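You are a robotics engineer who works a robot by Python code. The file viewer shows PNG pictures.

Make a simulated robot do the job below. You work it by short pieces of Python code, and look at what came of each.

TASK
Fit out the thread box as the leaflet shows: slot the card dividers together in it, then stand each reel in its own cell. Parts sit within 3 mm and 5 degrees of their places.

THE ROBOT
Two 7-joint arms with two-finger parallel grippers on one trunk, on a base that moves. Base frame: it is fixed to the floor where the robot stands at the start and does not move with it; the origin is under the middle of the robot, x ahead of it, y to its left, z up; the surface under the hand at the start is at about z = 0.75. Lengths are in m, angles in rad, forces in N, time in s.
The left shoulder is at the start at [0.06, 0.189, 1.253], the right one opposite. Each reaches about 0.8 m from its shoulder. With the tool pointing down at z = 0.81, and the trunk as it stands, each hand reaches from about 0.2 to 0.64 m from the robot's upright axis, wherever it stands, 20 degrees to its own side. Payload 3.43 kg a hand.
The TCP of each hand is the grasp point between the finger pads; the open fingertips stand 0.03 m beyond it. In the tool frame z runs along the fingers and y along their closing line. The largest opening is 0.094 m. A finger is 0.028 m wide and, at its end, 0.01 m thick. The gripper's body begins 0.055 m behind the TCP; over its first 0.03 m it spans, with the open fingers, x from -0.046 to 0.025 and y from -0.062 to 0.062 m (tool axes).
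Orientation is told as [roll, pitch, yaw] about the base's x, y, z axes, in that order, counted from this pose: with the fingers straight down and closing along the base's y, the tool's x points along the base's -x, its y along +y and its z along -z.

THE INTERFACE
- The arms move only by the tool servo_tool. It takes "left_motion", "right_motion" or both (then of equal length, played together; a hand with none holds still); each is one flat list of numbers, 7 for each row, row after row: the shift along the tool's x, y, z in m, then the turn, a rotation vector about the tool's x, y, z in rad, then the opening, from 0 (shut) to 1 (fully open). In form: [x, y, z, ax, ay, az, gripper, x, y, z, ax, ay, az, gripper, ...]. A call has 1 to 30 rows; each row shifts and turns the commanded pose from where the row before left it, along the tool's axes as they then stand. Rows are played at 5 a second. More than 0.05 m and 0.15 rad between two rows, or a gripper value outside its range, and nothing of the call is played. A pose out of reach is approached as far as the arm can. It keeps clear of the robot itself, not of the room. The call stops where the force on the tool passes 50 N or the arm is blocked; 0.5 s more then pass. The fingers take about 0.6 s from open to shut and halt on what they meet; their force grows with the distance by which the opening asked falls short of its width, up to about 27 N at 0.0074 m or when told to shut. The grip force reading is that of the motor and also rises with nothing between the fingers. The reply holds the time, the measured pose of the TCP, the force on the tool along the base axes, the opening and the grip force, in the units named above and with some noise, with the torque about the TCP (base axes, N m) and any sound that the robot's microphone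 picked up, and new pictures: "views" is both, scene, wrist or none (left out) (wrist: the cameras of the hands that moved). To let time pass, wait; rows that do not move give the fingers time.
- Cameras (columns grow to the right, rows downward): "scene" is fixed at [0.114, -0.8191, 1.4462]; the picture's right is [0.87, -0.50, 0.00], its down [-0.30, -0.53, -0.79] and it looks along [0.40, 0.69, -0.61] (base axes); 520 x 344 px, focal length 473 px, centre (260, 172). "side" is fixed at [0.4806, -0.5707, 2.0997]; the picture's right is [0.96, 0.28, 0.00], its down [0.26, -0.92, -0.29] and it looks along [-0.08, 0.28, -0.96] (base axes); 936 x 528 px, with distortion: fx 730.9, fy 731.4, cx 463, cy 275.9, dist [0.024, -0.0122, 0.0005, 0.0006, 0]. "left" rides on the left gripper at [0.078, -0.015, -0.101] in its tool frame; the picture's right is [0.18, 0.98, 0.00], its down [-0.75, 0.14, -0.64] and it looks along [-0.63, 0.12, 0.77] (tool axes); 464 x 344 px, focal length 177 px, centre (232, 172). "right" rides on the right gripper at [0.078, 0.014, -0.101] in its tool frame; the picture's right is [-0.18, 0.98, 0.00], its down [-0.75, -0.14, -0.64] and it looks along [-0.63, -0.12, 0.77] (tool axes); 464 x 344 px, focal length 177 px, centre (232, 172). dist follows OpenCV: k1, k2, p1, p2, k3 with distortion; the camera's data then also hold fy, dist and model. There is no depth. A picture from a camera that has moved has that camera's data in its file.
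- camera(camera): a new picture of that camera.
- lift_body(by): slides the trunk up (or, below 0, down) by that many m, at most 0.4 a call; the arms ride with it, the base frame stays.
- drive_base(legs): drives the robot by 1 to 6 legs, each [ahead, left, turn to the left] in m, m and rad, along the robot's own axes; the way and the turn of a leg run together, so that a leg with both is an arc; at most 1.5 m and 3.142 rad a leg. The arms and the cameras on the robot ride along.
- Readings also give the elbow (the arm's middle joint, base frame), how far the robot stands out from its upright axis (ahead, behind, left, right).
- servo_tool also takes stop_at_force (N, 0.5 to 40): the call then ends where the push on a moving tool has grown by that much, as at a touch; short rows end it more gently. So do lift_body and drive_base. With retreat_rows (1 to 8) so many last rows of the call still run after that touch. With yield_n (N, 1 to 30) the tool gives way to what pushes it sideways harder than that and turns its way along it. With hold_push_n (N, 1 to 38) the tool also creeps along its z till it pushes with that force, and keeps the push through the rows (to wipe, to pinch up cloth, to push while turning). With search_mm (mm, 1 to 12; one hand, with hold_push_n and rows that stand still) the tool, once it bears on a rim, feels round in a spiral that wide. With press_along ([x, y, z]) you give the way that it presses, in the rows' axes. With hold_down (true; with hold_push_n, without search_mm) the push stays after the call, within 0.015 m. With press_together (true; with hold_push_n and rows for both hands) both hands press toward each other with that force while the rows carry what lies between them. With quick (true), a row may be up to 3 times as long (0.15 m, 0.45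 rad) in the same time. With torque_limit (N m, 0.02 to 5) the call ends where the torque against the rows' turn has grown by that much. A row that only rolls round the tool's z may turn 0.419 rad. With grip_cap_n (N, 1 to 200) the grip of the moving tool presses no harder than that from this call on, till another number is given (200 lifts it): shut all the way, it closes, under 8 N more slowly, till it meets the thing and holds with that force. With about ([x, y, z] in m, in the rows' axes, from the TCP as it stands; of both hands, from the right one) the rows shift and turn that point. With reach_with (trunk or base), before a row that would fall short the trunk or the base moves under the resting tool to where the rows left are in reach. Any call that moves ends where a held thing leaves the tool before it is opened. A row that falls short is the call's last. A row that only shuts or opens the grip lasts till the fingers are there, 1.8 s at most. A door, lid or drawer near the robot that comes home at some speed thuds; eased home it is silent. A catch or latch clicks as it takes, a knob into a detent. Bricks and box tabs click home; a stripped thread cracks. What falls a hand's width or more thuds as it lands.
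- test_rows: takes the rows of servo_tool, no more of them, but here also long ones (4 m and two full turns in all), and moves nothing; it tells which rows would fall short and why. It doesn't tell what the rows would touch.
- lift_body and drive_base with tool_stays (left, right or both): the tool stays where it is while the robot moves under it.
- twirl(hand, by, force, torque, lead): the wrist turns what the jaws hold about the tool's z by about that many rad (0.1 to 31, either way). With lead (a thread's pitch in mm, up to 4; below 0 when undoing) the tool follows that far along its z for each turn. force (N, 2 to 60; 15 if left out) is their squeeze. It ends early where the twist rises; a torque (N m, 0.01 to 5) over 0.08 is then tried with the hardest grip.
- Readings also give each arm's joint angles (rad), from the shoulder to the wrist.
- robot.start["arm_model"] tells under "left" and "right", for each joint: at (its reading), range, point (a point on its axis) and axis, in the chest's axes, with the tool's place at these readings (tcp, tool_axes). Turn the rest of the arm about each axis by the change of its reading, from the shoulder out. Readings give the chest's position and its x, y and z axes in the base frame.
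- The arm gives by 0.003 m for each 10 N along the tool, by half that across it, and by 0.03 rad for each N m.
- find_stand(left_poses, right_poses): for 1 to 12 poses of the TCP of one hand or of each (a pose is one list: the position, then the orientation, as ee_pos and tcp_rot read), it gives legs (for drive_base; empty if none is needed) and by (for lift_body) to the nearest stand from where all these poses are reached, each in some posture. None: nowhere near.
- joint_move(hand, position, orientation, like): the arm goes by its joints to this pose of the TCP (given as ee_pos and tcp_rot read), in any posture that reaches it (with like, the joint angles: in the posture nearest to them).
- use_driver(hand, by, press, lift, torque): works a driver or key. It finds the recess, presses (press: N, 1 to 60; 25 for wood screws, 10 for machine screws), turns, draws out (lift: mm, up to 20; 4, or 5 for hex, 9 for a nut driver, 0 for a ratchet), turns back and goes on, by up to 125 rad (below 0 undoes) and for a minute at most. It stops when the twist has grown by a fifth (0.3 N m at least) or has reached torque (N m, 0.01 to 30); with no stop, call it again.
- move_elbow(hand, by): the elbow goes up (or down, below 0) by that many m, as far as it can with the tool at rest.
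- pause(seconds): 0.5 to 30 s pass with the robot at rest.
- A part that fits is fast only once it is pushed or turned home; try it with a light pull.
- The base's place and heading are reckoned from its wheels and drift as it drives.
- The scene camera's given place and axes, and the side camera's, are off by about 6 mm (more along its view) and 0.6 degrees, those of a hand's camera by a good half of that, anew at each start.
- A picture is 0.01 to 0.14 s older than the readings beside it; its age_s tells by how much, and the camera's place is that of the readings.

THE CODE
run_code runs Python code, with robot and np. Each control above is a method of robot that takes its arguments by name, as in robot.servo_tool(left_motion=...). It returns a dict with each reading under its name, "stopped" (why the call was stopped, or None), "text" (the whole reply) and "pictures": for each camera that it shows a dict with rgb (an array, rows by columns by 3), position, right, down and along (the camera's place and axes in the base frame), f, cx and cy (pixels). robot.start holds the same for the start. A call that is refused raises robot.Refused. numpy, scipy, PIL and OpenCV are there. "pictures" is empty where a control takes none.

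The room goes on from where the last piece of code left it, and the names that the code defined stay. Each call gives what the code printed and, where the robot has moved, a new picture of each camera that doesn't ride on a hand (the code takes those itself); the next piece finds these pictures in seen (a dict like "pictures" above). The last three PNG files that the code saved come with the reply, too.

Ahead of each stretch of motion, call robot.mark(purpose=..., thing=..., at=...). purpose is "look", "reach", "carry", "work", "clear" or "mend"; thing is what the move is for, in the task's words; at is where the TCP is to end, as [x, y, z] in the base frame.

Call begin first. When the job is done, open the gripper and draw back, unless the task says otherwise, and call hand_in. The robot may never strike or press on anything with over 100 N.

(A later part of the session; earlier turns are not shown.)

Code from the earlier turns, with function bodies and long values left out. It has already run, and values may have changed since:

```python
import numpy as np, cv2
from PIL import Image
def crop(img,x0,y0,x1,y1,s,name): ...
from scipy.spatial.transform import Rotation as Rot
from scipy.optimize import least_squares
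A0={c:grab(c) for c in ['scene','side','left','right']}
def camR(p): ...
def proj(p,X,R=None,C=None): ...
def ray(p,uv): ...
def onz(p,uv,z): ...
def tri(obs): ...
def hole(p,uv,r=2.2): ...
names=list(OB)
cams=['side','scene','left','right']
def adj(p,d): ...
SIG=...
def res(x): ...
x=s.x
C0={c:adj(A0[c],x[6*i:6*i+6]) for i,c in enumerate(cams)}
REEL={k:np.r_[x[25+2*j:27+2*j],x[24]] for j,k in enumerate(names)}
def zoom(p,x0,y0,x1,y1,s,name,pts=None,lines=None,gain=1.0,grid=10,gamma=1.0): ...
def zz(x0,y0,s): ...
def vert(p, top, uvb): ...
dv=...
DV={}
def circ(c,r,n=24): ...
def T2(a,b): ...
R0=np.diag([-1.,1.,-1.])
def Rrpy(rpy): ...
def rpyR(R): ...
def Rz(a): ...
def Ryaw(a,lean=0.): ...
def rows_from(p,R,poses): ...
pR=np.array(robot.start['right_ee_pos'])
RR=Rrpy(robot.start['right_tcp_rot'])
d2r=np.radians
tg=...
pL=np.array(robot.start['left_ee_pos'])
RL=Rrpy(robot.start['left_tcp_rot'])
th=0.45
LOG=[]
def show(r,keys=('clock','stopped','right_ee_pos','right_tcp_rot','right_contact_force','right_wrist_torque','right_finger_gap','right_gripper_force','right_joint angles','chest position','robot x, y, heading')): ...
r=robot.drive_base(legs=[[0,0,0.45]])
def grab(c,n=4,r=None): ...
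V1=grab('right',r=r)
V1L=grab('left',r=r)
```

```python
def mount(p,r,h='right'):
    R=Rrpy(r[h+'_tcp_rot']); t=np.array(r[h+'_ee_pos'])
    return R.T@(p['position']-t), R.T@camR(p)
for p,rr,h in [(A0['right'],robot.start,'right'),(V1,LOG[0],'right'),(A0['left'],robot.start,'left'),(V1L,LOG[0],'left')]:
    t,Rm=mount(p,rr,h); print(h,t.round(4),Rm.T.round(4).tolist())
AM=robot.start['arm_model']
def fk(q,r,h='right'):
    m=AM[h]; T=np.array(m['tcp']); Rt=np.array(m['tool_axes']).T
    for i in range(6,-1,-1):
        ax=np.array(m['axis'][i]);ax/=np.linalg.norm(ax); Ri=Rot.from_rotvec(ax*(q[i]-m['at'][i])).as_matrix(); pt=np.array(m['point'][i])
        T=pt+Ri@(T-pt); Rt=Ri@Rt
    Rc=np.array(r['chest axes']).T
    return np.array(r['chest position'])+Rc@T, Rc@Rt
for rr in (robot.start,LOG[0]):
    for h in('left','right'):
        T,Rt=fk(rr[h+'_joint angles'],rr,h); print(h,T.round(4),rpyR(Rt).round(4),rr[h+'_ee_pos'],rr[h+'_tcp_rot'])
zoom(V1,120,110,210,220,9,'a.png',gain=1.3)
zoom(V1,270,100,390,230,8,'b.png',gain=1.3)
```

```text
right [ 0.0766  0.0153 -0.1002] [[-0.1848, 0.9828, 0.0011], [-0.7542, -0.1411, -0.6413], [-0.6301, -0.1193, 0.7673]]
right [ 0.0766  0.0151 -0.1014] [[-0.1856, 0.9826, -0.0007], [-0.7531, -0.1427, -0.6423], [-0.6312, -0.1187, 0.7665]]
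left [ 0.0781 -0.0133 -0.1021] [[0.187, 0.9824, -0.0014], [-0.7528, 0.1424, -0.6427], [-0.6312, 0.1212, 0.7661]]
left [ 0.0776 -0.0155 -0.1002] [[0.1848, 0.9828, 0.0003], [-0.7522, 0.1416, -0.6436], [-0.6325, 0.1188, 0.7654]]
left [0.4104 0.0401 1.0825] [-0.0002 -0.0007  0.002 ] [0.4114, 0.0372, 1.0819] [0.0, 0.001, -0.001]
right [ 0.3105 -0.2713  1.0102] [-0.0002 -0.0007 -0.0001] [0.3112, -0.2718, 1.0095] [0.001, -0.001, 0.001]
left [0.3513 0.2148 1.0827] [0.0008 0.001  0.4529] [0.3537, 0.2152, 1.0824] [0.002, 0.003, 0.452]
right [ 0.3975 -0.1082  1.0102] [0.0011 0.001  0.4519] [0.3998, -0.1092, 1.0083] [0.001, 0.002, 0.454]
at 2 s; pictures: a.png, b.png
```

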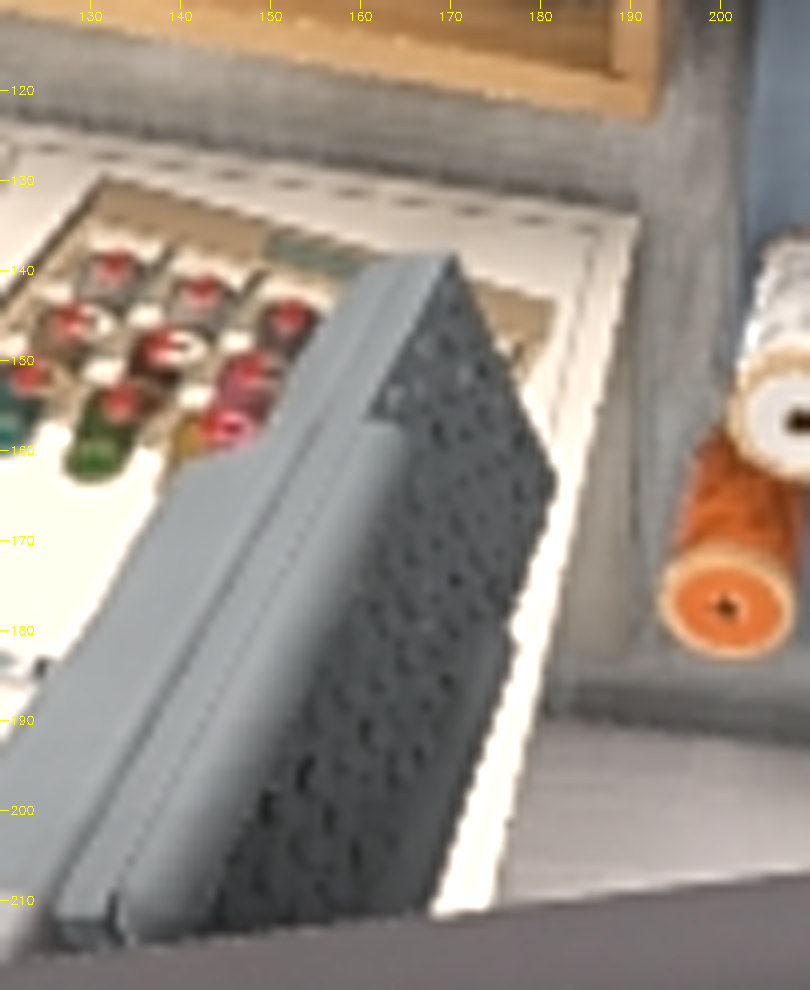

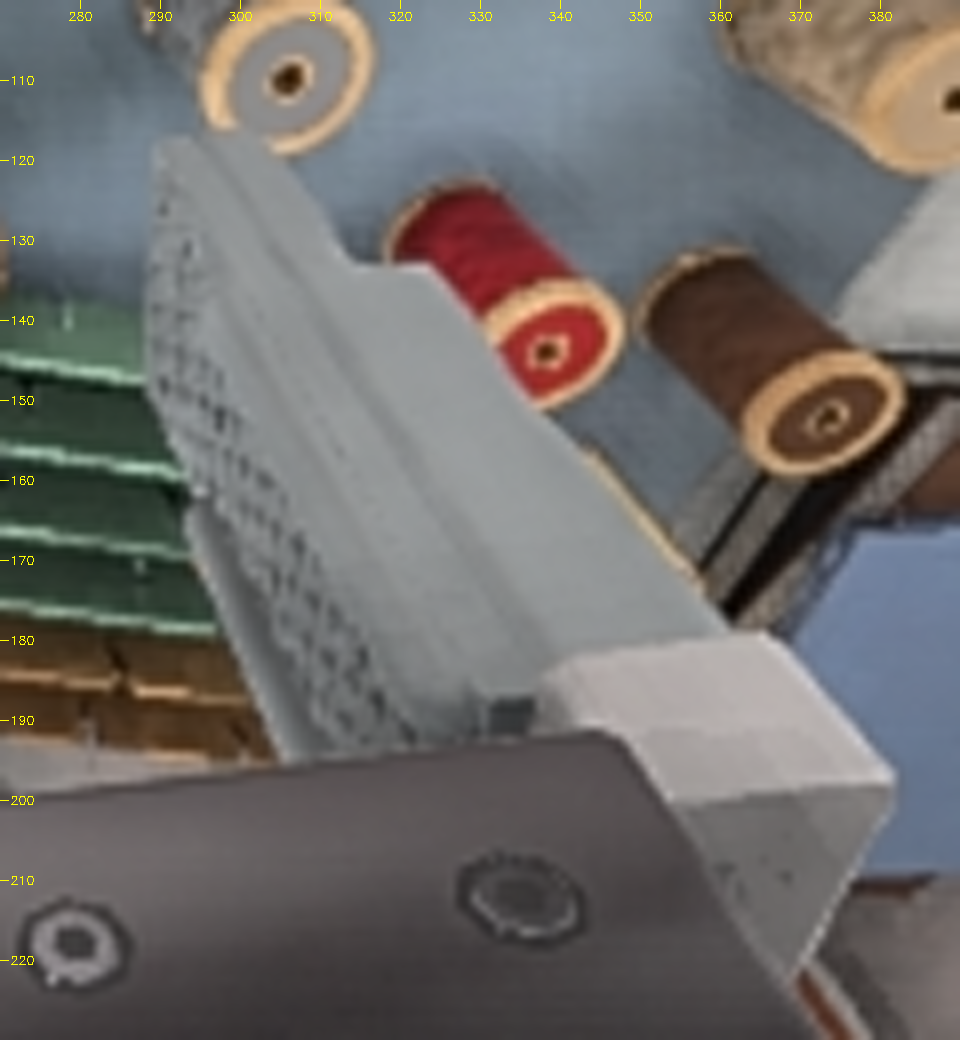

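```python
MT=np.array([0.0777,0.0145,-0.1008])
al=np.array([-0.631,-0.1185,0.7667]);al/=np.linalg.norm(al); ri=np.array([-al[1]*-1,-al[0],0]);ri=np.array([al[1],-al[0],0]);ri/=np.linalg.norm(ri); MR=np.array([ri,np.cross(al,ri),al]).T
print(MR.T.round(4))
def toolpose(p):
    R=camR(p)@MR.T; return p['position']-R@MT,R
tc={'position':MT,'right':MR[:,0],'down':MR[:,1],'along':MR[:,2],'f':177.1,'cx':232.,'cy':172.}
for X,uv in [((0.014,-0.047,0.03),(170,138.2)),((-0.014,-0.047,0.03),(181.8,163.3)),((0.014,0.047,0.03),(289.2,117.8)),((-0.014,0.047,0.03),(288,147))]:
    print(X,proj(tc,np.array(X)).round(1),uv,onz(tc,uv,0.03).round(4))
for V in (A0['right'],V1):
    t,R=toolpose(V); print(t.round(4),rpyR(R).round(4))
from scipy.interpolate import PchipInterpolator
def spline(p0,R0_,g0,wps,vmax=0.035,wmax=0.13,n=None,ease=True):
    # wps: list of (pos,R,g); smooth path through them
    Ps=np.array([p0]+[w[0] for w in wps],float); Rs=[R0_]+[w[1] for w in wps]; G=np.array([g0]+[w[2] for w in wps],float)
    E=np.array([rpyR(R) for R in Rs]); E[:,2]=np.unwrap(E[:,2])
    seg=[max(np.linalg.norm(Ps[i+1]-Ps[i])/vmax,Rot.from_matrix(Rs[i].T@Rs[i+1]).magnitude()/wmax,1e-3) for i in range(len(wps))]
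    s=np.r_[0,np.cumsum(seg)]
    f=PchipInterpolator(s,np.c_[Ps,E,G])
    N=n or max(1,int(np.ceil(s[-1]))+(1 if ease and s[-1]>1.5 else 0))
    while True:
        if ease and N>=4:
            w=np.ones(N);w[0]=w[-1]=0.5; u=np.cumsum(w)/w.sum()*s[-1]
        else: u=np.arange(1,N+1)/N*s[-1]
        Y=f(u); poses=[(y[:3],Rrpy(y[3:6]),float(np.clip(y[6],0,1))) for y in Y]
        rw=np.array(rows_from(p0,R0_,poses)).reshape(-1,7)
        if np.linalg.norm(rw[:,:3],axis=1).max()<0.049 and np.linalg.norm(rw[:,3:6],axis=1).max()<0.148: return poses
        if n: raise Exception('too fast')
        N+=1
CM={}
t,R=toolpose(V1); CM['right']=[t,Ryaw(0.4525),1.0]
CM['left']=[np.array([0.3525,0.215,1.0825]),Ryaw(0.4525),1.0]
GW=0.094
YR=d2r(5.3-90)
midR=(np.array([0.49,-0.035,0.955]),Ryaw(d2r(-28)),0.55)
posesR=spline(*CM['right'],[midR],n=9)
posesL=spline(*CM['left'],[(np.array([0.18,0.285,1.10]),Ryaw(d2r(20)),1.0)],n=9)
rowsR=rows_from(*CM['right'][:2],posesR); rowsL=rows_from(*CM['left'][:2],posesL)
print(robot.test_rows(left_motion=rowsL,right_motion=rowsR)['text'])
robot.mark(purpose='reach',thing='long card divider',at=[0.588,0.056,0.812])
r=robot.servo_tool(left_motion=rowsL,right_motion=rowsR); LOG.append(r); show(r)
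CM['right']=list(posesR[-1]); CM['left']=list(posesL[-1])
V2=grab('right',r=r); t,R=toolpose(V2); print('tool',t.round(4),rpyR(R).round(4),'cmd',CM['right'][0],rpyR(CM['right'][1]).round(4))
zoom(V2,0,0,464,260,2.5,'a.png',grid=20,pts=list(REEL.values()))
```

```text
[[-0.1846  0.9828  0.    ]
 [-0.7535 -0.1415 -0.642 ]
 [-0.631  -0.1185  0.7667]]
(0.014, -0.047, 0.03) [173.6 139.3] (170, 138.2) [ 0.0155 -0.0496  0.03  ]
(-0.014, -0.047, 0.03) [185.4 165.4] (181.8, 163.3) [-0.0111 -0.0494  0.03  ]
(0.014, 0.047, 0.03) [288.6 119.4] (289.2, 117.8) [0.0152 0.0474 0.03  ]
(-0.014, 0.047, 0.03) [288.1 149.6] (288, 147) [-0.0112  0.0469  0.03  ]
[ 0.3122 -0.2711  1.0088] [0.0001 0.0002 0.0008]
[ 0.4006 -0.1082  1.009 ] [0.0016 0.0015 0.4529]
every row is in reach
  clock 5.0
  stopped None
  right_ee_pos [0.4873, -0.0356, 0.9561]
  right_tcp_rot [-0.001, 0.002, -0.487]
  right_contact_force [-0.3, 0.1, 0.2]
  right_wrist_torque [0.0, 0.0, -0.06]
  right_finger_gap 0.0522
  right_gripper_force 0.0
  right_joint angles [0.152, 0.538, 0.719, 1.543, -0.002, 0.344, 0.789]
  chest position [0.0017, 0.0003, 1.2512]
  robot x, y, heading [0.001, -0.0047, 0.455]
tool [ 0.4875 -0.035   0.9573] [-0.0038  0.0018 -0.4864] cmd [ 0.49  -0.035  0.955] [ 0.      0.     -0.4887]
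at 5 s; pictures: scene, side, a.png
```

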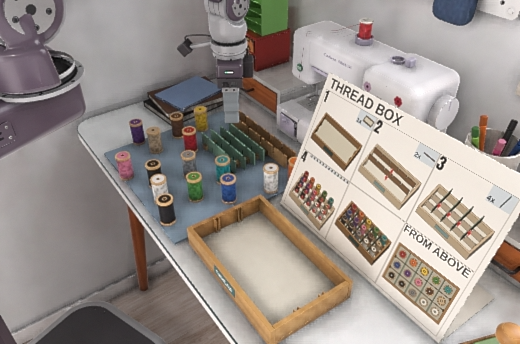

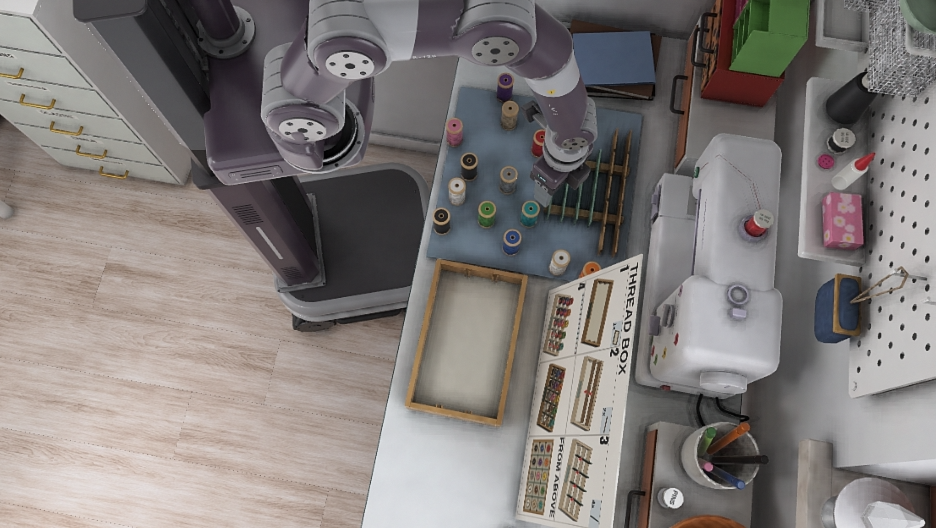

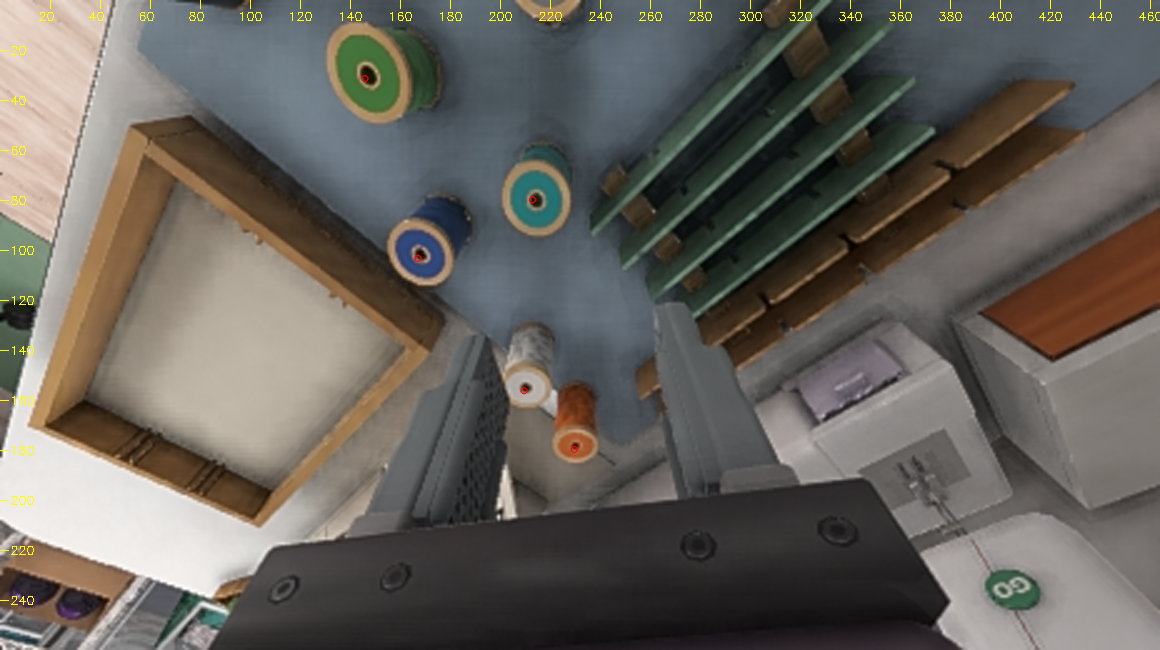

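```python
def sample(p,uv,key='f32'):
    uv=np.asarray(uv,np.float32).reshape(-1,1,2)
    out=[]
    for i in range(0,len(uv),30000):
        out.append(cv2.remap(p[key],uv[i:i+30000,:,0]-.5,uv[i:i+30000,:,1]-.5,cv2.INTER_CUBIC,borderMode=cv2.BORDER_REPLICATE).reshape(-1,3))
    return np.concatenate(out)
from scipy.ndimage import map_coordinates
def sample(p,uv):
    if 'spl' not in p:
        from scipy.ndimage import spline_filter
        p['spl']=[spline_filter(p['f32'][:,:,c].astype(float),3,mode='nearest') for c in range(3)]
    uv=np.asarray(uv).reshape(-1,2)
    return np.stack([map_coordinates(s_,[uv[:,1]-.5,uv[:,0]-.5],order=3,prefilter=False,mode='nearest') for s_ in p['spl']],1)
_rr=np.arange(0.001,0.0141,0.001);_tt=np.linspace(0,2*np.pi,32,endpoint=False)
def reelfit(p,X,search=0.004,rmax=0.0141,ax=None):
    rr=_rr[_rr<rmax]
    ex,ey=(np.array([1.,0,0]),np.array([0,1.,0])) if ax is None else ax
    D=(rr[:,None,None]*(np.cos(_tt)[None,:,None]*ex+np.sin(_tt)[None,:,None]*ey)).reshape(-1,3)
    def rs(d):
        v=sample(p,proj(p,X+d[0]*ex+d[1]*ey+D)).reshape(len(rr),32,3)
        return (v-v.mean(1,keepdims=True)).ravel(),v
    best=None
    for a in np.arange(-search,search+1e-6,0.001):
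        for b in np.arange(-search,search+1e-6,0.001):
            e,v=rs((a,b)); c=(e**2).mean()/(v.reshape(-1,3).var(0).mean()+1)
            if best is None or c<best[0]: best=(c,a,b)
    s=least_squares(lambda d:rs(d*1e-3)[0],np.array(best[1:])*1e3,diff_step=None,loss='soft_l1',f_scale=10,x_scale=1)
    d=s.x*1e-3; e,v=rs(d); q=(e**2).mean()/(v.reshape(-1,3).var(0).mean()+1)
    Xn=X+d[0]*ex+d[1]*ey
    return proj(p,Xn),q,Xn
def inview(p,X,m=0.015):
    if (X-p['position'])@p['along']<0.03: return False
    uv=proj(p,np.array([X+[m,0,0],X-[m,0,0],X+[0,m,0],X-[0,m,0]]));H,W=p['rgb'].shape[:2]
    return (uv>0).all() and (uv[:,0]<W).all() and (uv[:,1]<H).all()
def getobs(p,keys=None,qmax=0.3,search=0.004,verbose=True):
    o={}
    for k in (keys or REEL):
        X=REEL[k]
        if not inview(p,X): continue
        uv,q,Xn=reelfit(p,X,search)
        if q<qmax: o[k]=uv
        if verbose: print('  ',k,round(q,2),((Xn-X)*1000)[:2].round(1),'' if q<qmax else 'x',end=';')
    if verbose: print()
    return o
S1={c:grab(c) for c in('side','scene')}
DX={c:x[6*i:6*i+6].copy() for i,c in enumerate(cams)}
VIEWS=[]
def addview(p,kind,pre=False,**kw):
    print(kind); o=getobs(adj(p,DX[kind]),**kw); VIEWS.append(dict(p=p,kind=kind,pre=pre,obs=o)); return VIEWS[-1]
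addview(A0['side'],'side');addview(A0['scene'],'scene');addview(S1['side'],'side');addview(S1['scene'],'scene')
addview(A0['left'],'left',True);addview(A0['right'],'right',True);addview(V1L,'left');addview(V1,'right');addview(V2,'right');
```

```text
side
   purple 0.09 [-0.1 -0.1] ;   beige 0.28 [-0.3 -0.4] ;   brown 0.04 [0.5 0.9] ;   yellow 0.01 [-0.1 -0.2] ;   pink 0.01 [ 0.2 -0.2] ;   red 0.04 [-0.2  0. ] ;   black1 0.06 [-0.3 -0.9] ;   grey 0.02 [-0.4  0.4] ;   white1 0.01 [-0.4  0.6] ;   green 0.04 [0.5 0.1] ;   teal 0.03 [ 1.6 -0.9] ;   black2 0.05 [-0.2  0.6] ;   blue 0.03 [-0.1  0.4] ;   white2 0.01 [0.  0.1] ;   orange 0.41 [-0.8  0.6] x;
scene
   purple 0.35 [2.  0.1] x;   beige 0.06 [-0.2  0.5] ;   brown 0.57 [ 5.4 15.9] x;   yellow 0.36 [ 2.9 -2.5] x;   pink 0.05 [ 0.1 -0. ] ;   red 0.61 [-1.5 -6.7] x;   black1 0.09 [-0.4 -0.9] ;   grey 0.61 [-13.8 -19. ] x;   white1 0.03 [-1.2  0.3] ;   green 0.13 [ 0.  -0.1] ;   teal 0.13 [-7.1  2.1] ;   black2 0.07 [-0.7  0.2] ;   blue 0.27 [-0.2 -0.1] ;   white2 0.03 [-0.  -0.1] ;   orange 0.82 [-7.   3.9] x;
side
   purple 0.07 [-0.2 -0.1] ;   beige 0.01 [-0.2 -0.3] ;   brown 0.91 [-9.5 -4.3] x;   yellow 0.22 [-20.8  18.1] ;   pink 0.02 [ 0.2 -0.2] ;   red 0.47 [-0.7 -0.1] x;   black1 0.06 [-0.3 -0.9] ;   grey 0.02 [-0.4  0.4] ;   white1 0.01 [-0.4  0.6] ;   green 0.04 [0.5 0.1] ;   teal 0.03 [ 1.6 -0.9] ;   black2 0.04 [-0.3  0.6] ;   blue 0.03 [-0.1  0.3] ;   white2 0.01 [0.  0.1] ;   orange 0.44 [-1.   0.8] x;
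scene
   purple 0.23 [-0.3  0.9] ;   beige 0.05 [-0.3  0.5] ;   brown 0.24 [0.8 1.5] ;   yellow 0.06 [-0.1  0.6] ;   pink 0.07 [0.1 0.1] ;   red 0.19 [0.  0.6] ;   black1 0.12 [-0.3 -0.9] ;   grey 0.12 [-0.5  0.7] ;   white1 0.03 [-1.2  0.3] ;   green 0.13 [ 0.  -0.1] ;   teal 0.24 [ 1.  -0.4] ;   black2 0.08 [-0.7  0.2] ;   blue 0.17 [-0.5  0. ] ;   white2 0.02 [-0.  -0.2] ;   orange 0.88 [-9.8  6.8] x;
left
   purple 0.05 [0.1 0.3] ;   beige 0.01 [ 0.1 -0.1] ;   brown 0.06 [0.9 1.5] ;   yellow 0.02 [0.7 0.4] ;   red 0.04 [0.4 0.8] ;   grey 0.01 [-0.2  0.7] ;   green 0.03 [0.3 0.1] ;   teal 0.03 [ 1.8 -0.8] ;   blue 0.04 [-0.1  0.3] ;   white2 0.68 [7.3 6.8] x;   orange 0.63 [-18.1   2.7] x;
right
   black1 0.06 [ 0.4 -1.5] ;   grey 0.05 [ 0.2 -0.7] ;   white1 0.01 [ 0.1 -0.3] ;   green 0.06 [ 0.9 -1. ] ;   teal 0.05 [ 1.8 -2.8] ;   black2 0.05 [ 0.  -0.1] ;   blue 0.48 [-0.2 -1.2] x;   white2 0.81 [0.5 2.6] x;   orange 0.45 [ 9.8 36.9] x;
left
   purple 0.04 [0.6 0.2] ;   beige 0.01 [0.5 0.1] ;   brown 0.03 [1.3 1.4] ;   yellow 0.02 [0.6 0. ] ;   red 0.04 [0.5 0.8] ;   grey 0.01 [0.1 1.4] ;   teal 0.03 [ 1.9 -0. ] ;
right
   purple 0.08 [ 1.8 -1. ] ;   beige 0.02 [ 1.8 -1.3] ;   brown 0.11 [ 2.4 -0.7] ;   yellow 0.55 [ 0.8 -9.2] x;   pink 0.02 [ 1.6 -0.7] ;   red 0.3 [ 1.9 -1.4] x;   black1 0.05 [ 1.2 -2. ] ;   grey 0.04 [ 1.5 -0.8] ;   white1 0.01 [ 0.9 -0.8] ;   green 0.03 [ 2.1 -1.5] ;   teal 0.05 [ 3.6 -2.7] ;   blue 0.06 [ 1.6 -1.6] ;   white2 0.01 [ 2.1 -2.2] ;   orange 0.08 [ 1.5 -2.6] ;
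right
   green 0.02 [-0.4  0.8] ;   teal 0.01 [1.8 0.5] ;   blue 0.03 [-0.2  0.8] ;   white2 0.02 [0.9 0.6] ;   orange 0.05 [0.3 0.9] ;
at 5 s; pictures: none, as the robot has not moved
```

```python
for v in VIEWS:
    q=adj(v['p'],DX[v['kind']])
    for k in list(v['obs']):
        if np.linalg.norm(onz(q,v['obs'][k],REEL[k][2])-REEL[k])>0.0055: print('drop',v['kind'],k); del v['obs'][k]
def viewcam(v,dk,dv,dpre):
    p=v['p']
    if v['kind'] in('left','right'):
        # per-view noise about the tcp, then drift
        q=dict(p); R=camR(p); C=p['position']
        piv=C-(R@MR.T)@MT
        Q=Rot.from_rotvec(dv[3:]).as_matrix(); R=Q@R; C=piv+Q@(C-piv)+dv[:3]
        if v['pre']:
            Q=Rz(dpre[2]); R=Q@R; C=Q@C+np.r_[dpre[:2],0]
        q['position']=C; q['right'],q['down'],q['along']=R.T
        p=q
    return adj(p,dk)
def BA(sv=(0.0004,0.001),extra=None,nextra=0,xe0=None,verbose=True):
    global DX,ZT,DPRE
    hv=[i for i,v in enumerate(VIEWS) if v['kind'] in('left','right')]
    n0=24;n1=n0+4;n2=n1+2*len(names);n3=n2+6*len(hv)
    def un(x):
        dk={c:x[6*i:6*i+6] for i,c in enumerate(cams)}
        cs=[viewcam(v,dk[v['kind']],x[n2+6*hv.index(i):n2+6*hv.index(i)+6] if i in hv else None,x[25:28]) for i,v in enumerate(VIEWS)]
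        Pn={k:np.r_[x[n1+2*j:n1+2*j+2],x[24]] for j,k in enumerate(names)}
        return dk,cs,Pn
    def rs(x):
        dk,cs,Pn=un(x); r=[]
        for v,c in zip(VIEWS,cs):
            if v['obs']:
                sg=0.15
                r.append(((proj(c,np.array([Pn[k] for k in v['obs']]))-np.array(list(v['obs'].values())))/sg).ravel())
        for c in cams: r.append(dk[c]/SIG[c])
        r.append(x[25:28]/[.003,.003,.01])
        r.append((x[n2:n3].reshape(-1,6)/np.repeat(sv,3)).ravel())
        if extra: r.append(extra(x[n3:],dk,cs))
        return np.concatenate(r)
    x0=np.r_[np.concatenate([DX[c] for c in cams]),REEL0['red'][2],0,0,0,np.concatenate([REEL0[k][:2] for k in names]),np.zeros(6*len(hv)),xe0 if nextra else []]
    s=least_squares(rs,x0,x_scale=0.001,loss='soft_l1',f_scale=2)
    dk,cs,Pn=un(s.x); cov=np.linalg.inv(s.jac.T@s.jac); sd_=np.sqrt(np.diag(cov))
    DX={c:dk[c].copy() for c in cams}
    for v,c in zip(VIEWS,cs): v['cam']=c
    REEL0.update(Pn)
    if verbose:
        print('cost',round(s.cost,1),'z',s.x[24].round(4),'+-',(sd_[24]*1e3).round(1),'pre',(s.x[25:28]*1e3).round(1))
        for i,c in enumerate(cams): print(c,(dk[c][:3]*1e3).round(1),np.degrees(dk[c][3:]).round(2),'+-',(sd_[6*i:6*i+3]*1e3).round(1),np.degrees(sd_[6*i+3:6*i+6]).round(2))
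        for i,(v,c) in enumerate(zip(VIEWS,cs)):
            e=np.array([proj(c,Pn[k])-uv for k,uv in v['obs'].items()]) if v['obs'] else np.zeros(1)
            print(i,v['kind'],len(v['obs']),'rms',np.sqrt((e**2).mean()).round(2),(s.x[n2+6*hv.index(i):n2+6*hv.index(i)+6]*1e3).round(1) if i in hv else '')
    return s.x[n3:],sd_[n3:]
REEL0=dict(REEL)
BA();REEL.update(REEL0)
for k in REEL: print(k,REEL[k].round(4))
tcc=adj(tc,DX['right'])
for X,uv in [((0.014,-0.047,0.03),(170,138.2)),((-0.014,-0.047,0.03),(181.8,163.3)),((0.014,0.047,0.03),(289.2,117.8)),((-0.014,0.047,0.03),(288,147))]:
    print(X,onz(tcc,uv,0.03).round(4))
zoom(VIEWS[-1]['cam'],230,0,440,170,5.5,'a.png',gain=1.5)
```

```text
drop scene teal
drop side yellow
cost 18.3 z 0.8214 +- 3.1 pre [0.5 1.  1.1]
side [-1.7  0.6 -2.4] [-0.04 -0.05  0.13] +- [3.4 3.2 5.9] [0.13 0.14 0.16]
scene [-2.1 -0.1  6.5] [-0.45 -0.39  0.19] +- [2.4 2.6 4.4] [0.07 0.14 0.11]
left [-0.5  3.3 12.4] [ 0.12  0.03 -0.27] +- [1.9 2.1 2.5] [0.18 0.14 0.14]
right [1.7 1.  0.8] [-0.46  0.18 -0.13] +- [0.9 1.9 2.3] [0.11 0.12 0.13]
0 side 14 rms 0.05 
1 scene 8 rms 0.07 
2 side 11 rms 0.04 
3 scene 14 rms 0.07 
4 left 9 rms 0.05 [ 0.1  0.1 -0.2  0.2  0.  -0.1]
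5 right 6 rms 0.05 [-0.1 -0.1  0.1  0.2 -0.   0.2]
6 left 7 rms 0.05 [ 0.  -0.1  0.2 -0.4 -0.1  0.3]
7 right 12 rms 0.05 [-0.   0.2  0.1 -0.2 -0.2  0.4]
8 right 5 rms 0.05 [ 0.  -0.1 -0.2  0.  -0.1 -0.5]
purple [0.3404 0.2164 0.8214]
beige [0.3652 0.1578 0.8214]
brown [0.4389 0.1923 0.8214]
yellow [0.5049 0.1918 0.8214]
pink [0.2699 0.0921 0.8214]
red [0.4408 0.1145 0.8214]
black1 [0.3185 0.0279 0.8214]
grey [0.3993 0.021  0.8214]
white1 [ 0.3101 -0.0291  0.8214]
green [ 0.3782 -0.0593  0.8214]
teal [ 0.4571 -0.0363  0.8214]
black2 [ 0.2989 -0.0963  0.8214]
blue [ 0.4387 -0.1012  0.8214]
white2 [ 0.5354 -0.1155  0.8214]
orange [ 0.5951 -0.1225  0.8214]
(0.014, -0.047, 0.03) [ 0.0124 -0.0483  0.03  ]
(-0.014, -0.047, 0.03) [-0.0144 -0.0482  0.03  ]
(0.014, 0.047, 0.03) [0.0125 0.0491 0.03  ]
(-0.014, 0.047, 0.03) [-0.0142  0.0487  0.03  ]
at 5 s; pictures: a.png
```

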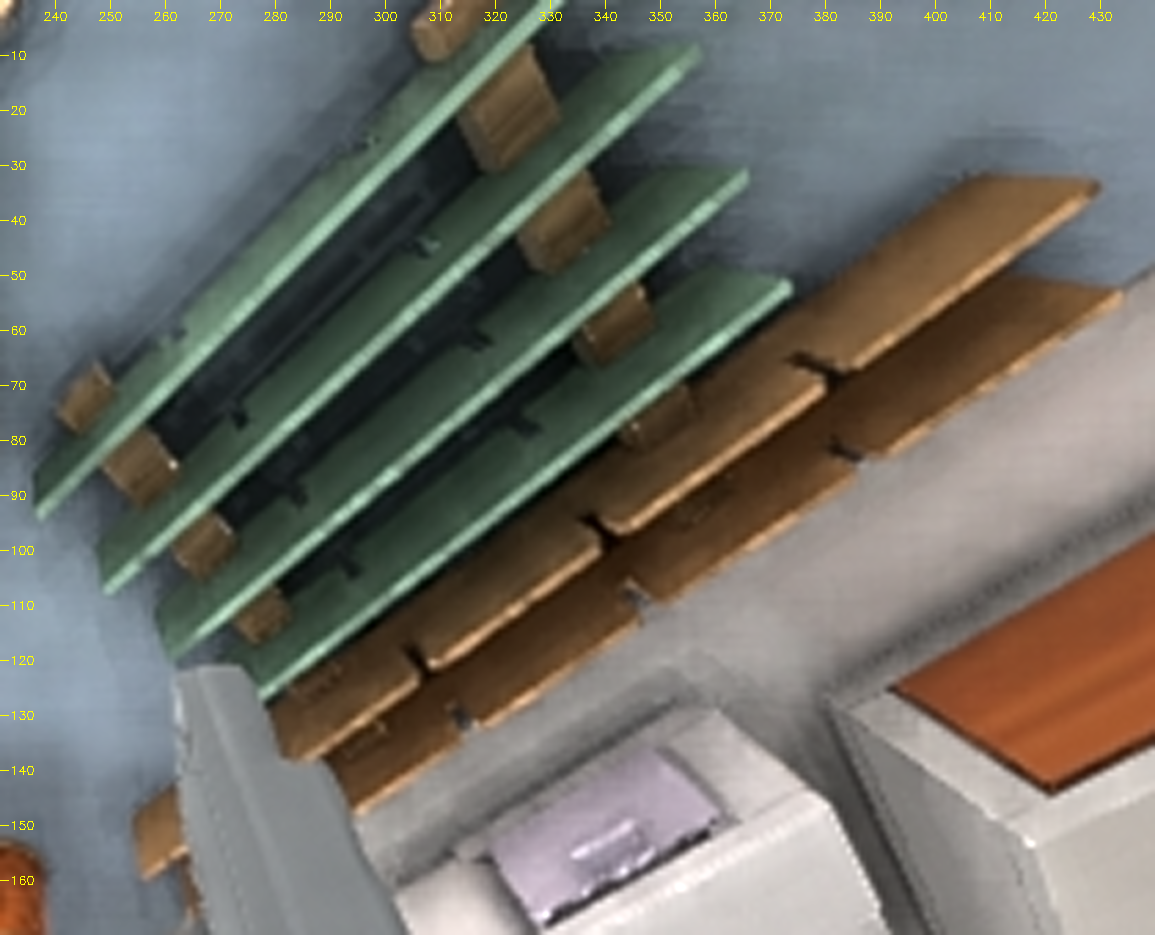

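```python
c8=VIEWS[8]['cam']; z8=zz(230,0,5.5)
for nm,pts in {'L1':[(1097,186),(834,378),(609,536),(425,670),(143,876)],'L2':[(1122,293),(866,464),(648,610),(468,733)]}.items():
    print(nm,[onz(c8,z8(*q),0.797)[:2].round(4).tolist() for q in pts])
SIDE=VIEWS[0]['cam'];SCENE=VIEWS[1]['cam']
for k,d in dv.items():
    if k in('L1_s3','L1_s2'): continue
    cs={'side':SIDE,'scene':SCENE,'left':VIEWS[4]['cam'],'right':VIEWS[5]['cam']}
    DV[k]=tri([(cs[c],uv) for c,uv in d.items()]); print(k,DV[k].round(4))
STATE={'g':0.55}
def cur():
    p=robot.camera(camera='right')['pictures']['right']; return toolpose(p)
MOV=[]
def go(wps,start=None,vmax=0.035,wmax=0.13,ease=True,n=None,test=False,quiet=False,hold=0,**kw):
    p0,R0_=cur() if start is None else start
    poses=spline(p0,R0_,STATE['g'],wps,vmax,wmax,n=n,ease=ease)
    poses+= [poses[-1]]*hold
    rows=rows_from(p0,R0_,poses)
    if test:
        tr=robot.test_rows(right_motion=rows)
        if not tr['every row is in reach']: raise Exception(tr['text'])
    r=robot.servo_tool(right_motion=rows,**kw); LOG.append(r); STATE['g']=wps[-1][2]
    t,R=cur(); MOV.append((wps[-1],t,R,r))
    e=Rot.from_matrix(R@wps[-1][1].T).as_rotvec()
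    if not quiet: print(f"n={len(poses)} t={r['clock']} at",t.round(4),'err',((t-wps[-1][0])*1e3).round(1),'rot err',(e*1e3).round(1),'F',r['right_contact_force'],'gap',r['right_finger_gap'],'grip',r['right_gripper_force'],'stop',r['stopped'])
    return r
robot.mark(purpose='reach',thing='long card divider',at=[0.591,0.057,0.81])
r=go([(np.array([0.565,0.03,0.905]),Ryaw(d2r(-72)),0.27),(np.array([0.5912,0.057,0.858]),Ryaw(YR),0.18)],test=True)
V3=grab('right',r=r)
v=addview(V3,'right')
zoom(adj(V3,DX['right']),0,0,464,260,2.5,'a.png',grid=20,pts=list(REEL.values()),gain=1.2)
```

```text
L1 [[0.578, 0.1872], [0.5836, 0.137], [0.5879, 0.0845], [0.5935, 0.0324], [0.6046, -0.07]]
L2 [[0.6047, 0.1905], [0.6094, 0.1396], [0.6144, 0.0868], [0.6202, 0.0344]]
L1_R [ 0.6038 -0.0705  0.8006]
L1_L [0.5782 0.1856 0.7983]
L2_L [0.6061 0.1907 0.7955]
S1_L [0.4768 0.124  0.7975]
S2_L [0.5038 0.1278 0.7958]
S3_L [0.5302 0.1288 0.797 ]
S4_L [0.5569 0.1325 0.7972]
S1_R [ 0.4917 -0.0292  0.7998]
S2_R [ 0.5189 -0.0264  0.7981]
S3_R [ 0.5455 -0.0244  0.7986]
S4_R [ 0.572  -0.0214  0.8   ]
L1_s4 [ 0.5995 -0.0206  0.7981]
Traceback (most recent call last):
  File "code17", line 28, in <module>
    r=go([(np.array([0.565,0.03,0.905]),Ryaw(d2r(-72)),0.27),(np.array([0.5912,0.057,0.858]),Ryaw(YR),0.18)],test=True)
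  File "code17", line 21, in go
    if not tr['every row is in reach']: raise Exception(tr['text'])
                                        ^^^^^^^^^^^^^^^^^^^^^^^^^^^
Exception: every row is in reach
at 5 s; pictures: scene, side
```

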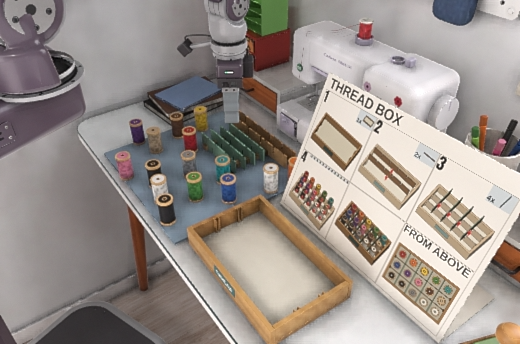

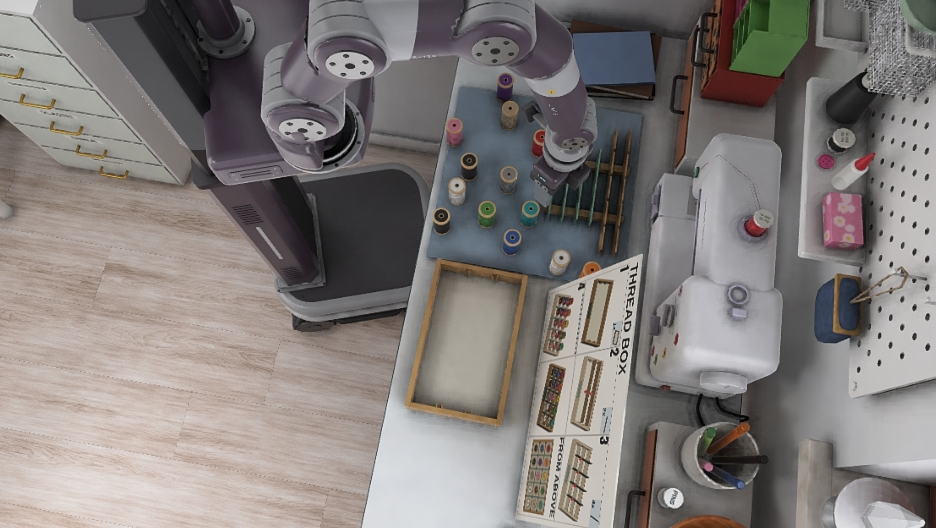

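```python
def go(wps,start=None,vmax=0.035,wmax=0.13,ease=True,n=None,test=False,quiet=False,hold=0,**kw):
    p0,R0_=cur() if start is None else start
    poses=spline(p0,R0_,STATE['g'],wps,vmax,wmax,n=n,ease=ease)
    poses+= [poses[-1]]*hold
    rows=rows_from(p0,R0_,poses)
    if test:
        tr=robot.test_rows(right_motion=rows)
        if 'every row is in reach' not in tr['text']: raise Exception(tr['text'])
    r=robot.servo_tool(right_motion=rows,**kw); LOG.append(r); STATE['g']=wps[-1][2]
    t,R=cur(); MOV.append((wps[-1],t,R,r))
    e=Rot.from_matrix(R@wps[-1][1].T).as_rotvec()
    if not quiet: print(f"n={len(poses)} t={r['clock']} at",t.round(4),'err',((t-wps[-1][0])*1e3).round(1),'rot err',(e*1e3).round(1),'F',r['right_contact_force'],'gap',r['right_finger_gap'],'grip',r['right_gripper_force'],'stop',r['stopped'])
    return r
YR=d2r(5.8-90)
robot.mark(purpose='reach',thing='long card divider',at=[0.591,0.0585,0.81])
r=go([(np.array([0.565,0.03,0.905]),Ryaw(d2r(-72)),0.27),(np.array([0.5909,0.0585,0.858]),Ryaw(YR),0.18)],test=True)
V3=grab('right',r=r)
v=addview(V3,'right')
zoom(adj(V3,DX['right']),0,0,464,260,2.5,'a.png',grid=20,pts=list(REEL.values()),gain=1.2)
```

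```text
n=9 t=7.5 at [0.5898 0.0595 0.8572] err [-1.1  1.  -0.8] rot err [-2.8 -1.6 -5. ] F [-0.2, -1.0, 0.1] gap 0.0164 grip 0.2 stop None
right
   grey 0.04 [1.1 1.9] ;   white1 0.03 [1.4 2.1] ;   green 0.13 [1.1 2.2] ;   teal 0.41 [0.4 1.7] x;   black2 0.16 [1.2 2.3] ;   blue 0.57 [-5.8  1.3] x;   white2 0.35 [ 4.1 28.3] x;   orange 0.64 [  4.  -14.1] x;
at 8 s; pictures: scene, side, a.png
```

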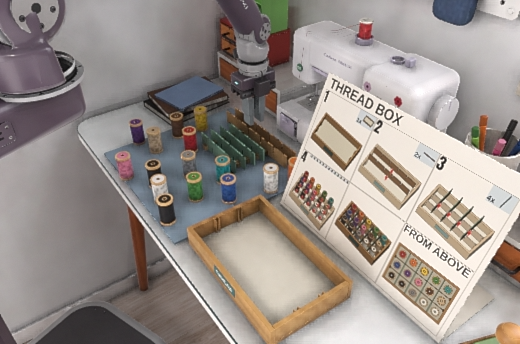

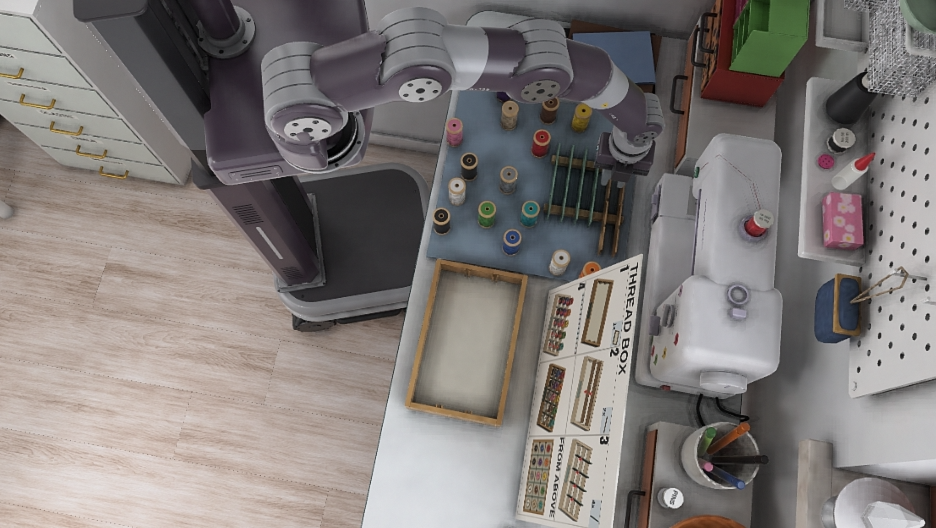

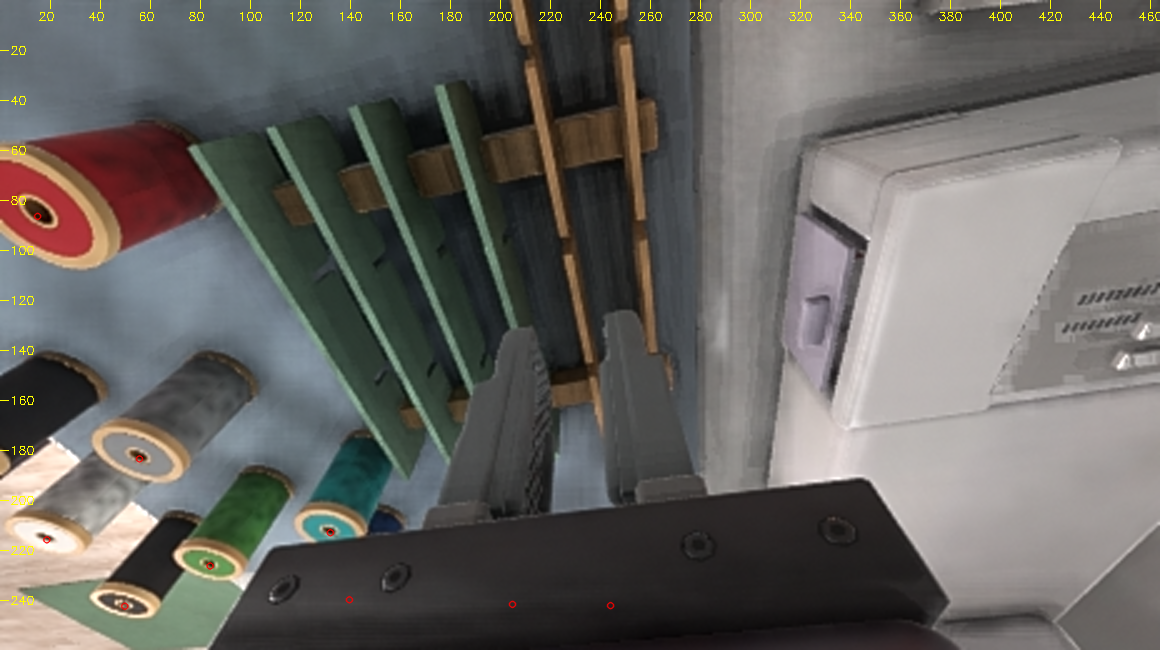

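```python
uv,q,Xn=reelfit(adj(V3,DX['right']),REEL['red'],rmax=0.0075); print(q,(Xn-REEL['red'])*1e3); VIEWS[9]['obs']['red']=uv
BA();REEL.update(REEL0)
def ortho(p,org,yaw,ur,vr,res=0.0002,gain=1.3,name=None,grid=0.01,marks=()):
    # plane through org; u along Rz(yaw)x, v along Rz(yaw)y. picture: u to the right, v up
    us=np.arange(ur[0],ur[1],res)+res/2; vs=np.arange(vr[1],vr[0],-res)-res/2
    U,Vv=np.meshgrid(us,vs); X=np.array(org)+np.c_[U.ravel(),Vv.ravel(),0*U.ravel()]@Rz(yaw).T
    uv=proj(p,X).reshape(U.shape+(2,)).astype(np.float32)
    a=cv2.remap(p['f32'],uv[...,0]-.5,uv[...,1]-.5,cv2.INTER_CUBIC)
    a[((X-p['position'])@p['along']<0.01).reshape(U.shape)]=0
    a=np.clip(a*gain,0,255).astype(np.uint8).copy()
    px=lambda u,v:(int(round(((u-ur[0])/res-.5)*16)),int(round(((vr[1]-v)/res-.5)*16)))
    if grid:
        for u in np.arange(np.ceil(ur[0]/grid),ur[1]/grid)*grid:
            c=int((u-ur[0])/res); cv2.line(a,(c,0),(c,8),(255,255,0),1); cv2.putText(a,'%d'%round(u*1e3),(c-10,20),0,0.35,(255,255,0),1)
        for v in np.arange(np.ceil(vr[0]/grid),vr[1]/grid)*grid:
            c=int((vr[1]-v)/res); cv2.line(a,(0,c),(8,c),(255,255,0),1); cv2.putText(a,'%d'%round(v*1e3),(10,c+4),0,0.35,(255,255,0),1)
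    for m in marks:
        if len(m)==4: cv2.line(a,px(m[0],m[1]),px(m[2],m[3]),(255,0,255),1,cv2.LINE_AA,4)
        else: cv2.circle(a,px(m[0],m[1]),int(m[2]/res*16),(255,0,255),1,cv2.LINE_AA,4)
    if name: Image.fromarray(a).save(name)
    return a
RK=np.array([0.5909,0.0585,0.797]); RKY=d2r(5.8)
for i,nm in [(8,'a.png'),(9,'b.png')]:
    ortho(VIEWS[i]['cam'],RK,RKY,(-0.125,0.045),(-0.09,0.14),name=nm,gain=1.5)
```

```text
0.03258156253801 [1.33953247 0.95898241 0.        ]
cost 20.7 z 0.8198 +- 2.8 pre [0.1 0.1 1. ]
side [-1.1  0.5 -7. ] [-0.06 -0.1   0.15] +- [3.3 3.  4.7] [0.12 0.13 0.15]
scene [-2.3  0.6  3. ] [-0.47 -0.38  0.2 ] +- [2.4 2.5 3.5] [0.07 0.13 0.1 ]
left [ 1.   3.2 12.6] [ 0.1   0.04 -0.25] +- [1.5 2.  2.5] [0.18 0.14 0.14]
right [2.  0.7 0.6] [-0.38  0.19 -0.15] +- [0.7 1.8 2.2] [0.08 0.11 0.12]
0 side 14 rms 0.05 
1 scene 8 rms 0.07 
2 side 11 rms 0.04 
3 scene 14 rms 0.07 
4 left 9 rms 0.06 [ 0.1  0.1 -0.3  0.3  0.  -0.1]
5 right 6 rms 0.06 [-0.1 -0.1  0.1  0.1 -0.1  0.2]
6 left 7 rms 0.05 [ 0.  -0.1  0.3 -0.4 -0.1  0.2]
7 right 12 rms 0.05 [-0.   0.2  0.  -0.3 -0.4  0. ]
8 right 5 rms 0.07 [-0.  -0.  -0.4  0.1 -0.2 -0.7]
9 right 5 rms 0.05 [ 0.  -0.   0.2  0.3 -0.1  0.7]
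at 8 s; pictures: a.png, b.png
```

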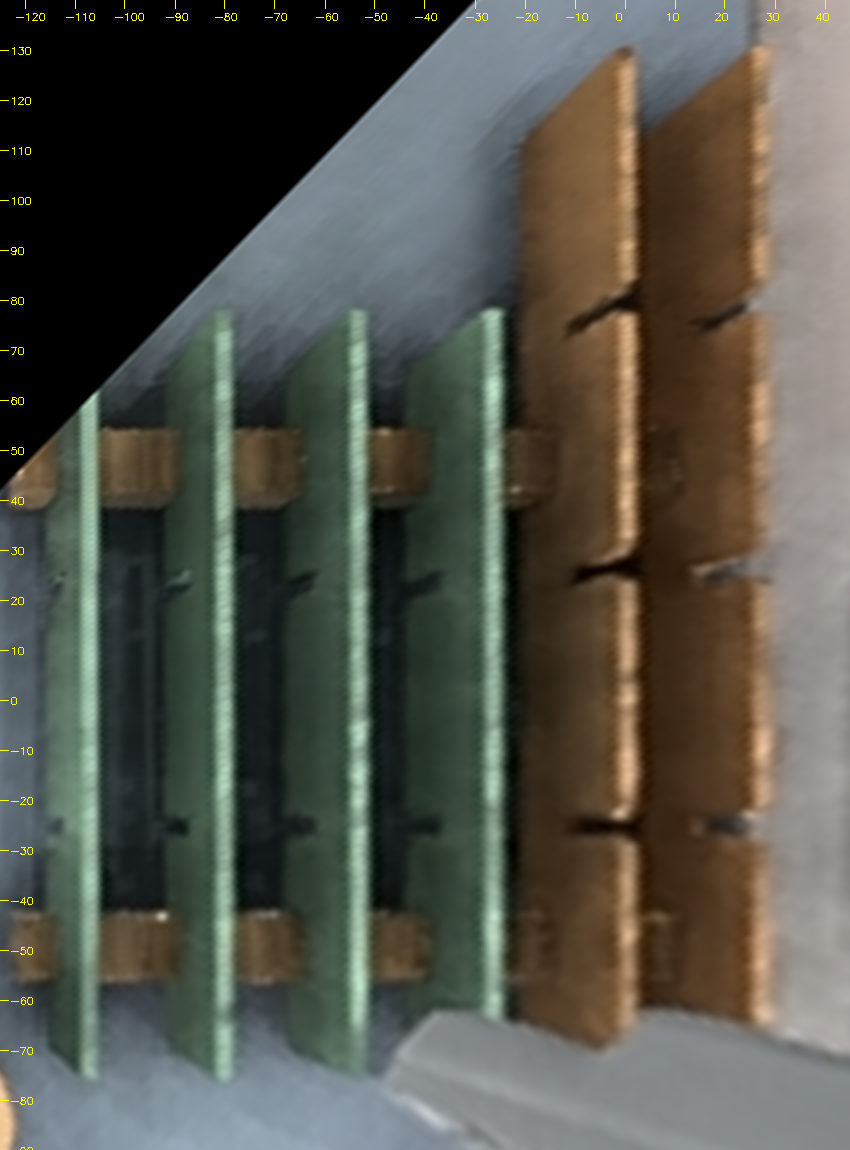

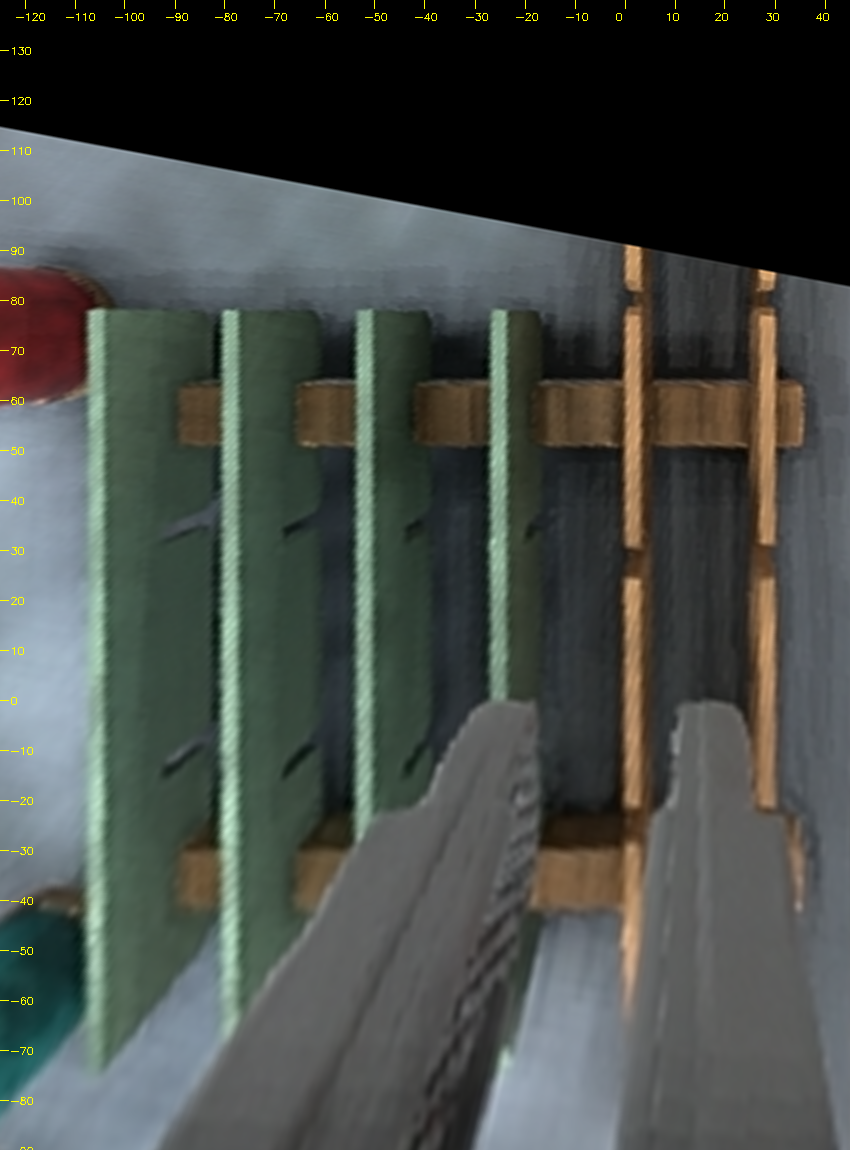

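```python
def toolcam(p):
    q=dict(p); q.update(adj(tc,DX['right'])); return q
def orthoX(p,x,yr,zr,res=0.0001,gain=1.5,name=None,marks=()):
    # plane tool x = const ; picture: tool y right, tool z up(tips on top)
    q=toolcam(p); ys=np.arange(yr[0],yr[1],res)+res/2; zs=np.arange(zr[1],zr[0],-res)-res/2
    Y,Z=np.meshgrid(ys,zs); uv=proj(q,np.c_[x+0*Y.ravel(),Y.ravel(),Z.ravel()]).reshape(Y.shape+(2,)).astype(np.float32)
    a=np.clip(cv2.remap(p['f32'],uv[...,0]-.5,uv[...,1]-.5,cv2.INTER_CUBIC)*gain,0,255).astype(np.uint8).copy()
    for u in np.arange(np.ceil(yr[0]/.005),yr[1]/.005)*.005:
        c=int((u-yr[0])/res); cv2.line(a,(c,0),(c,8),(255,255,0),1); cv2.putText(a,'%d'%round(u*1e3),(c-10,20),0,0.35,(255,255,0),1)
    for v in np.arange(np.ceil(zr[0]/.005),zr[1]/.005)*.005:
        c=int((zr[1]-v)/res); cv2.line(a,(0,c),(8,c),(255,255,0),1); cv2.putText(a,'%d'%round(v*1e3),(10,c+4),0,0.35,(255,255,0),1)
    for m in marks:
        c=int((m-yr[0])/res); a[::6,c]=(255,0,255)
    if name: Image.fromarray(a).save(name)
    return a
ims=[orthoX(V,0.0135,(-0.07,0.07),(-0.005,0.04),marks=(-g/2,g/2)) for V,g in[(V1,0.094),(V2,0.0517),(V3,0.0169)]]
Image.fromarray(np.vstack(ims)).save('a.png')
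```

```text
at 8 s; pictures: a.png
```

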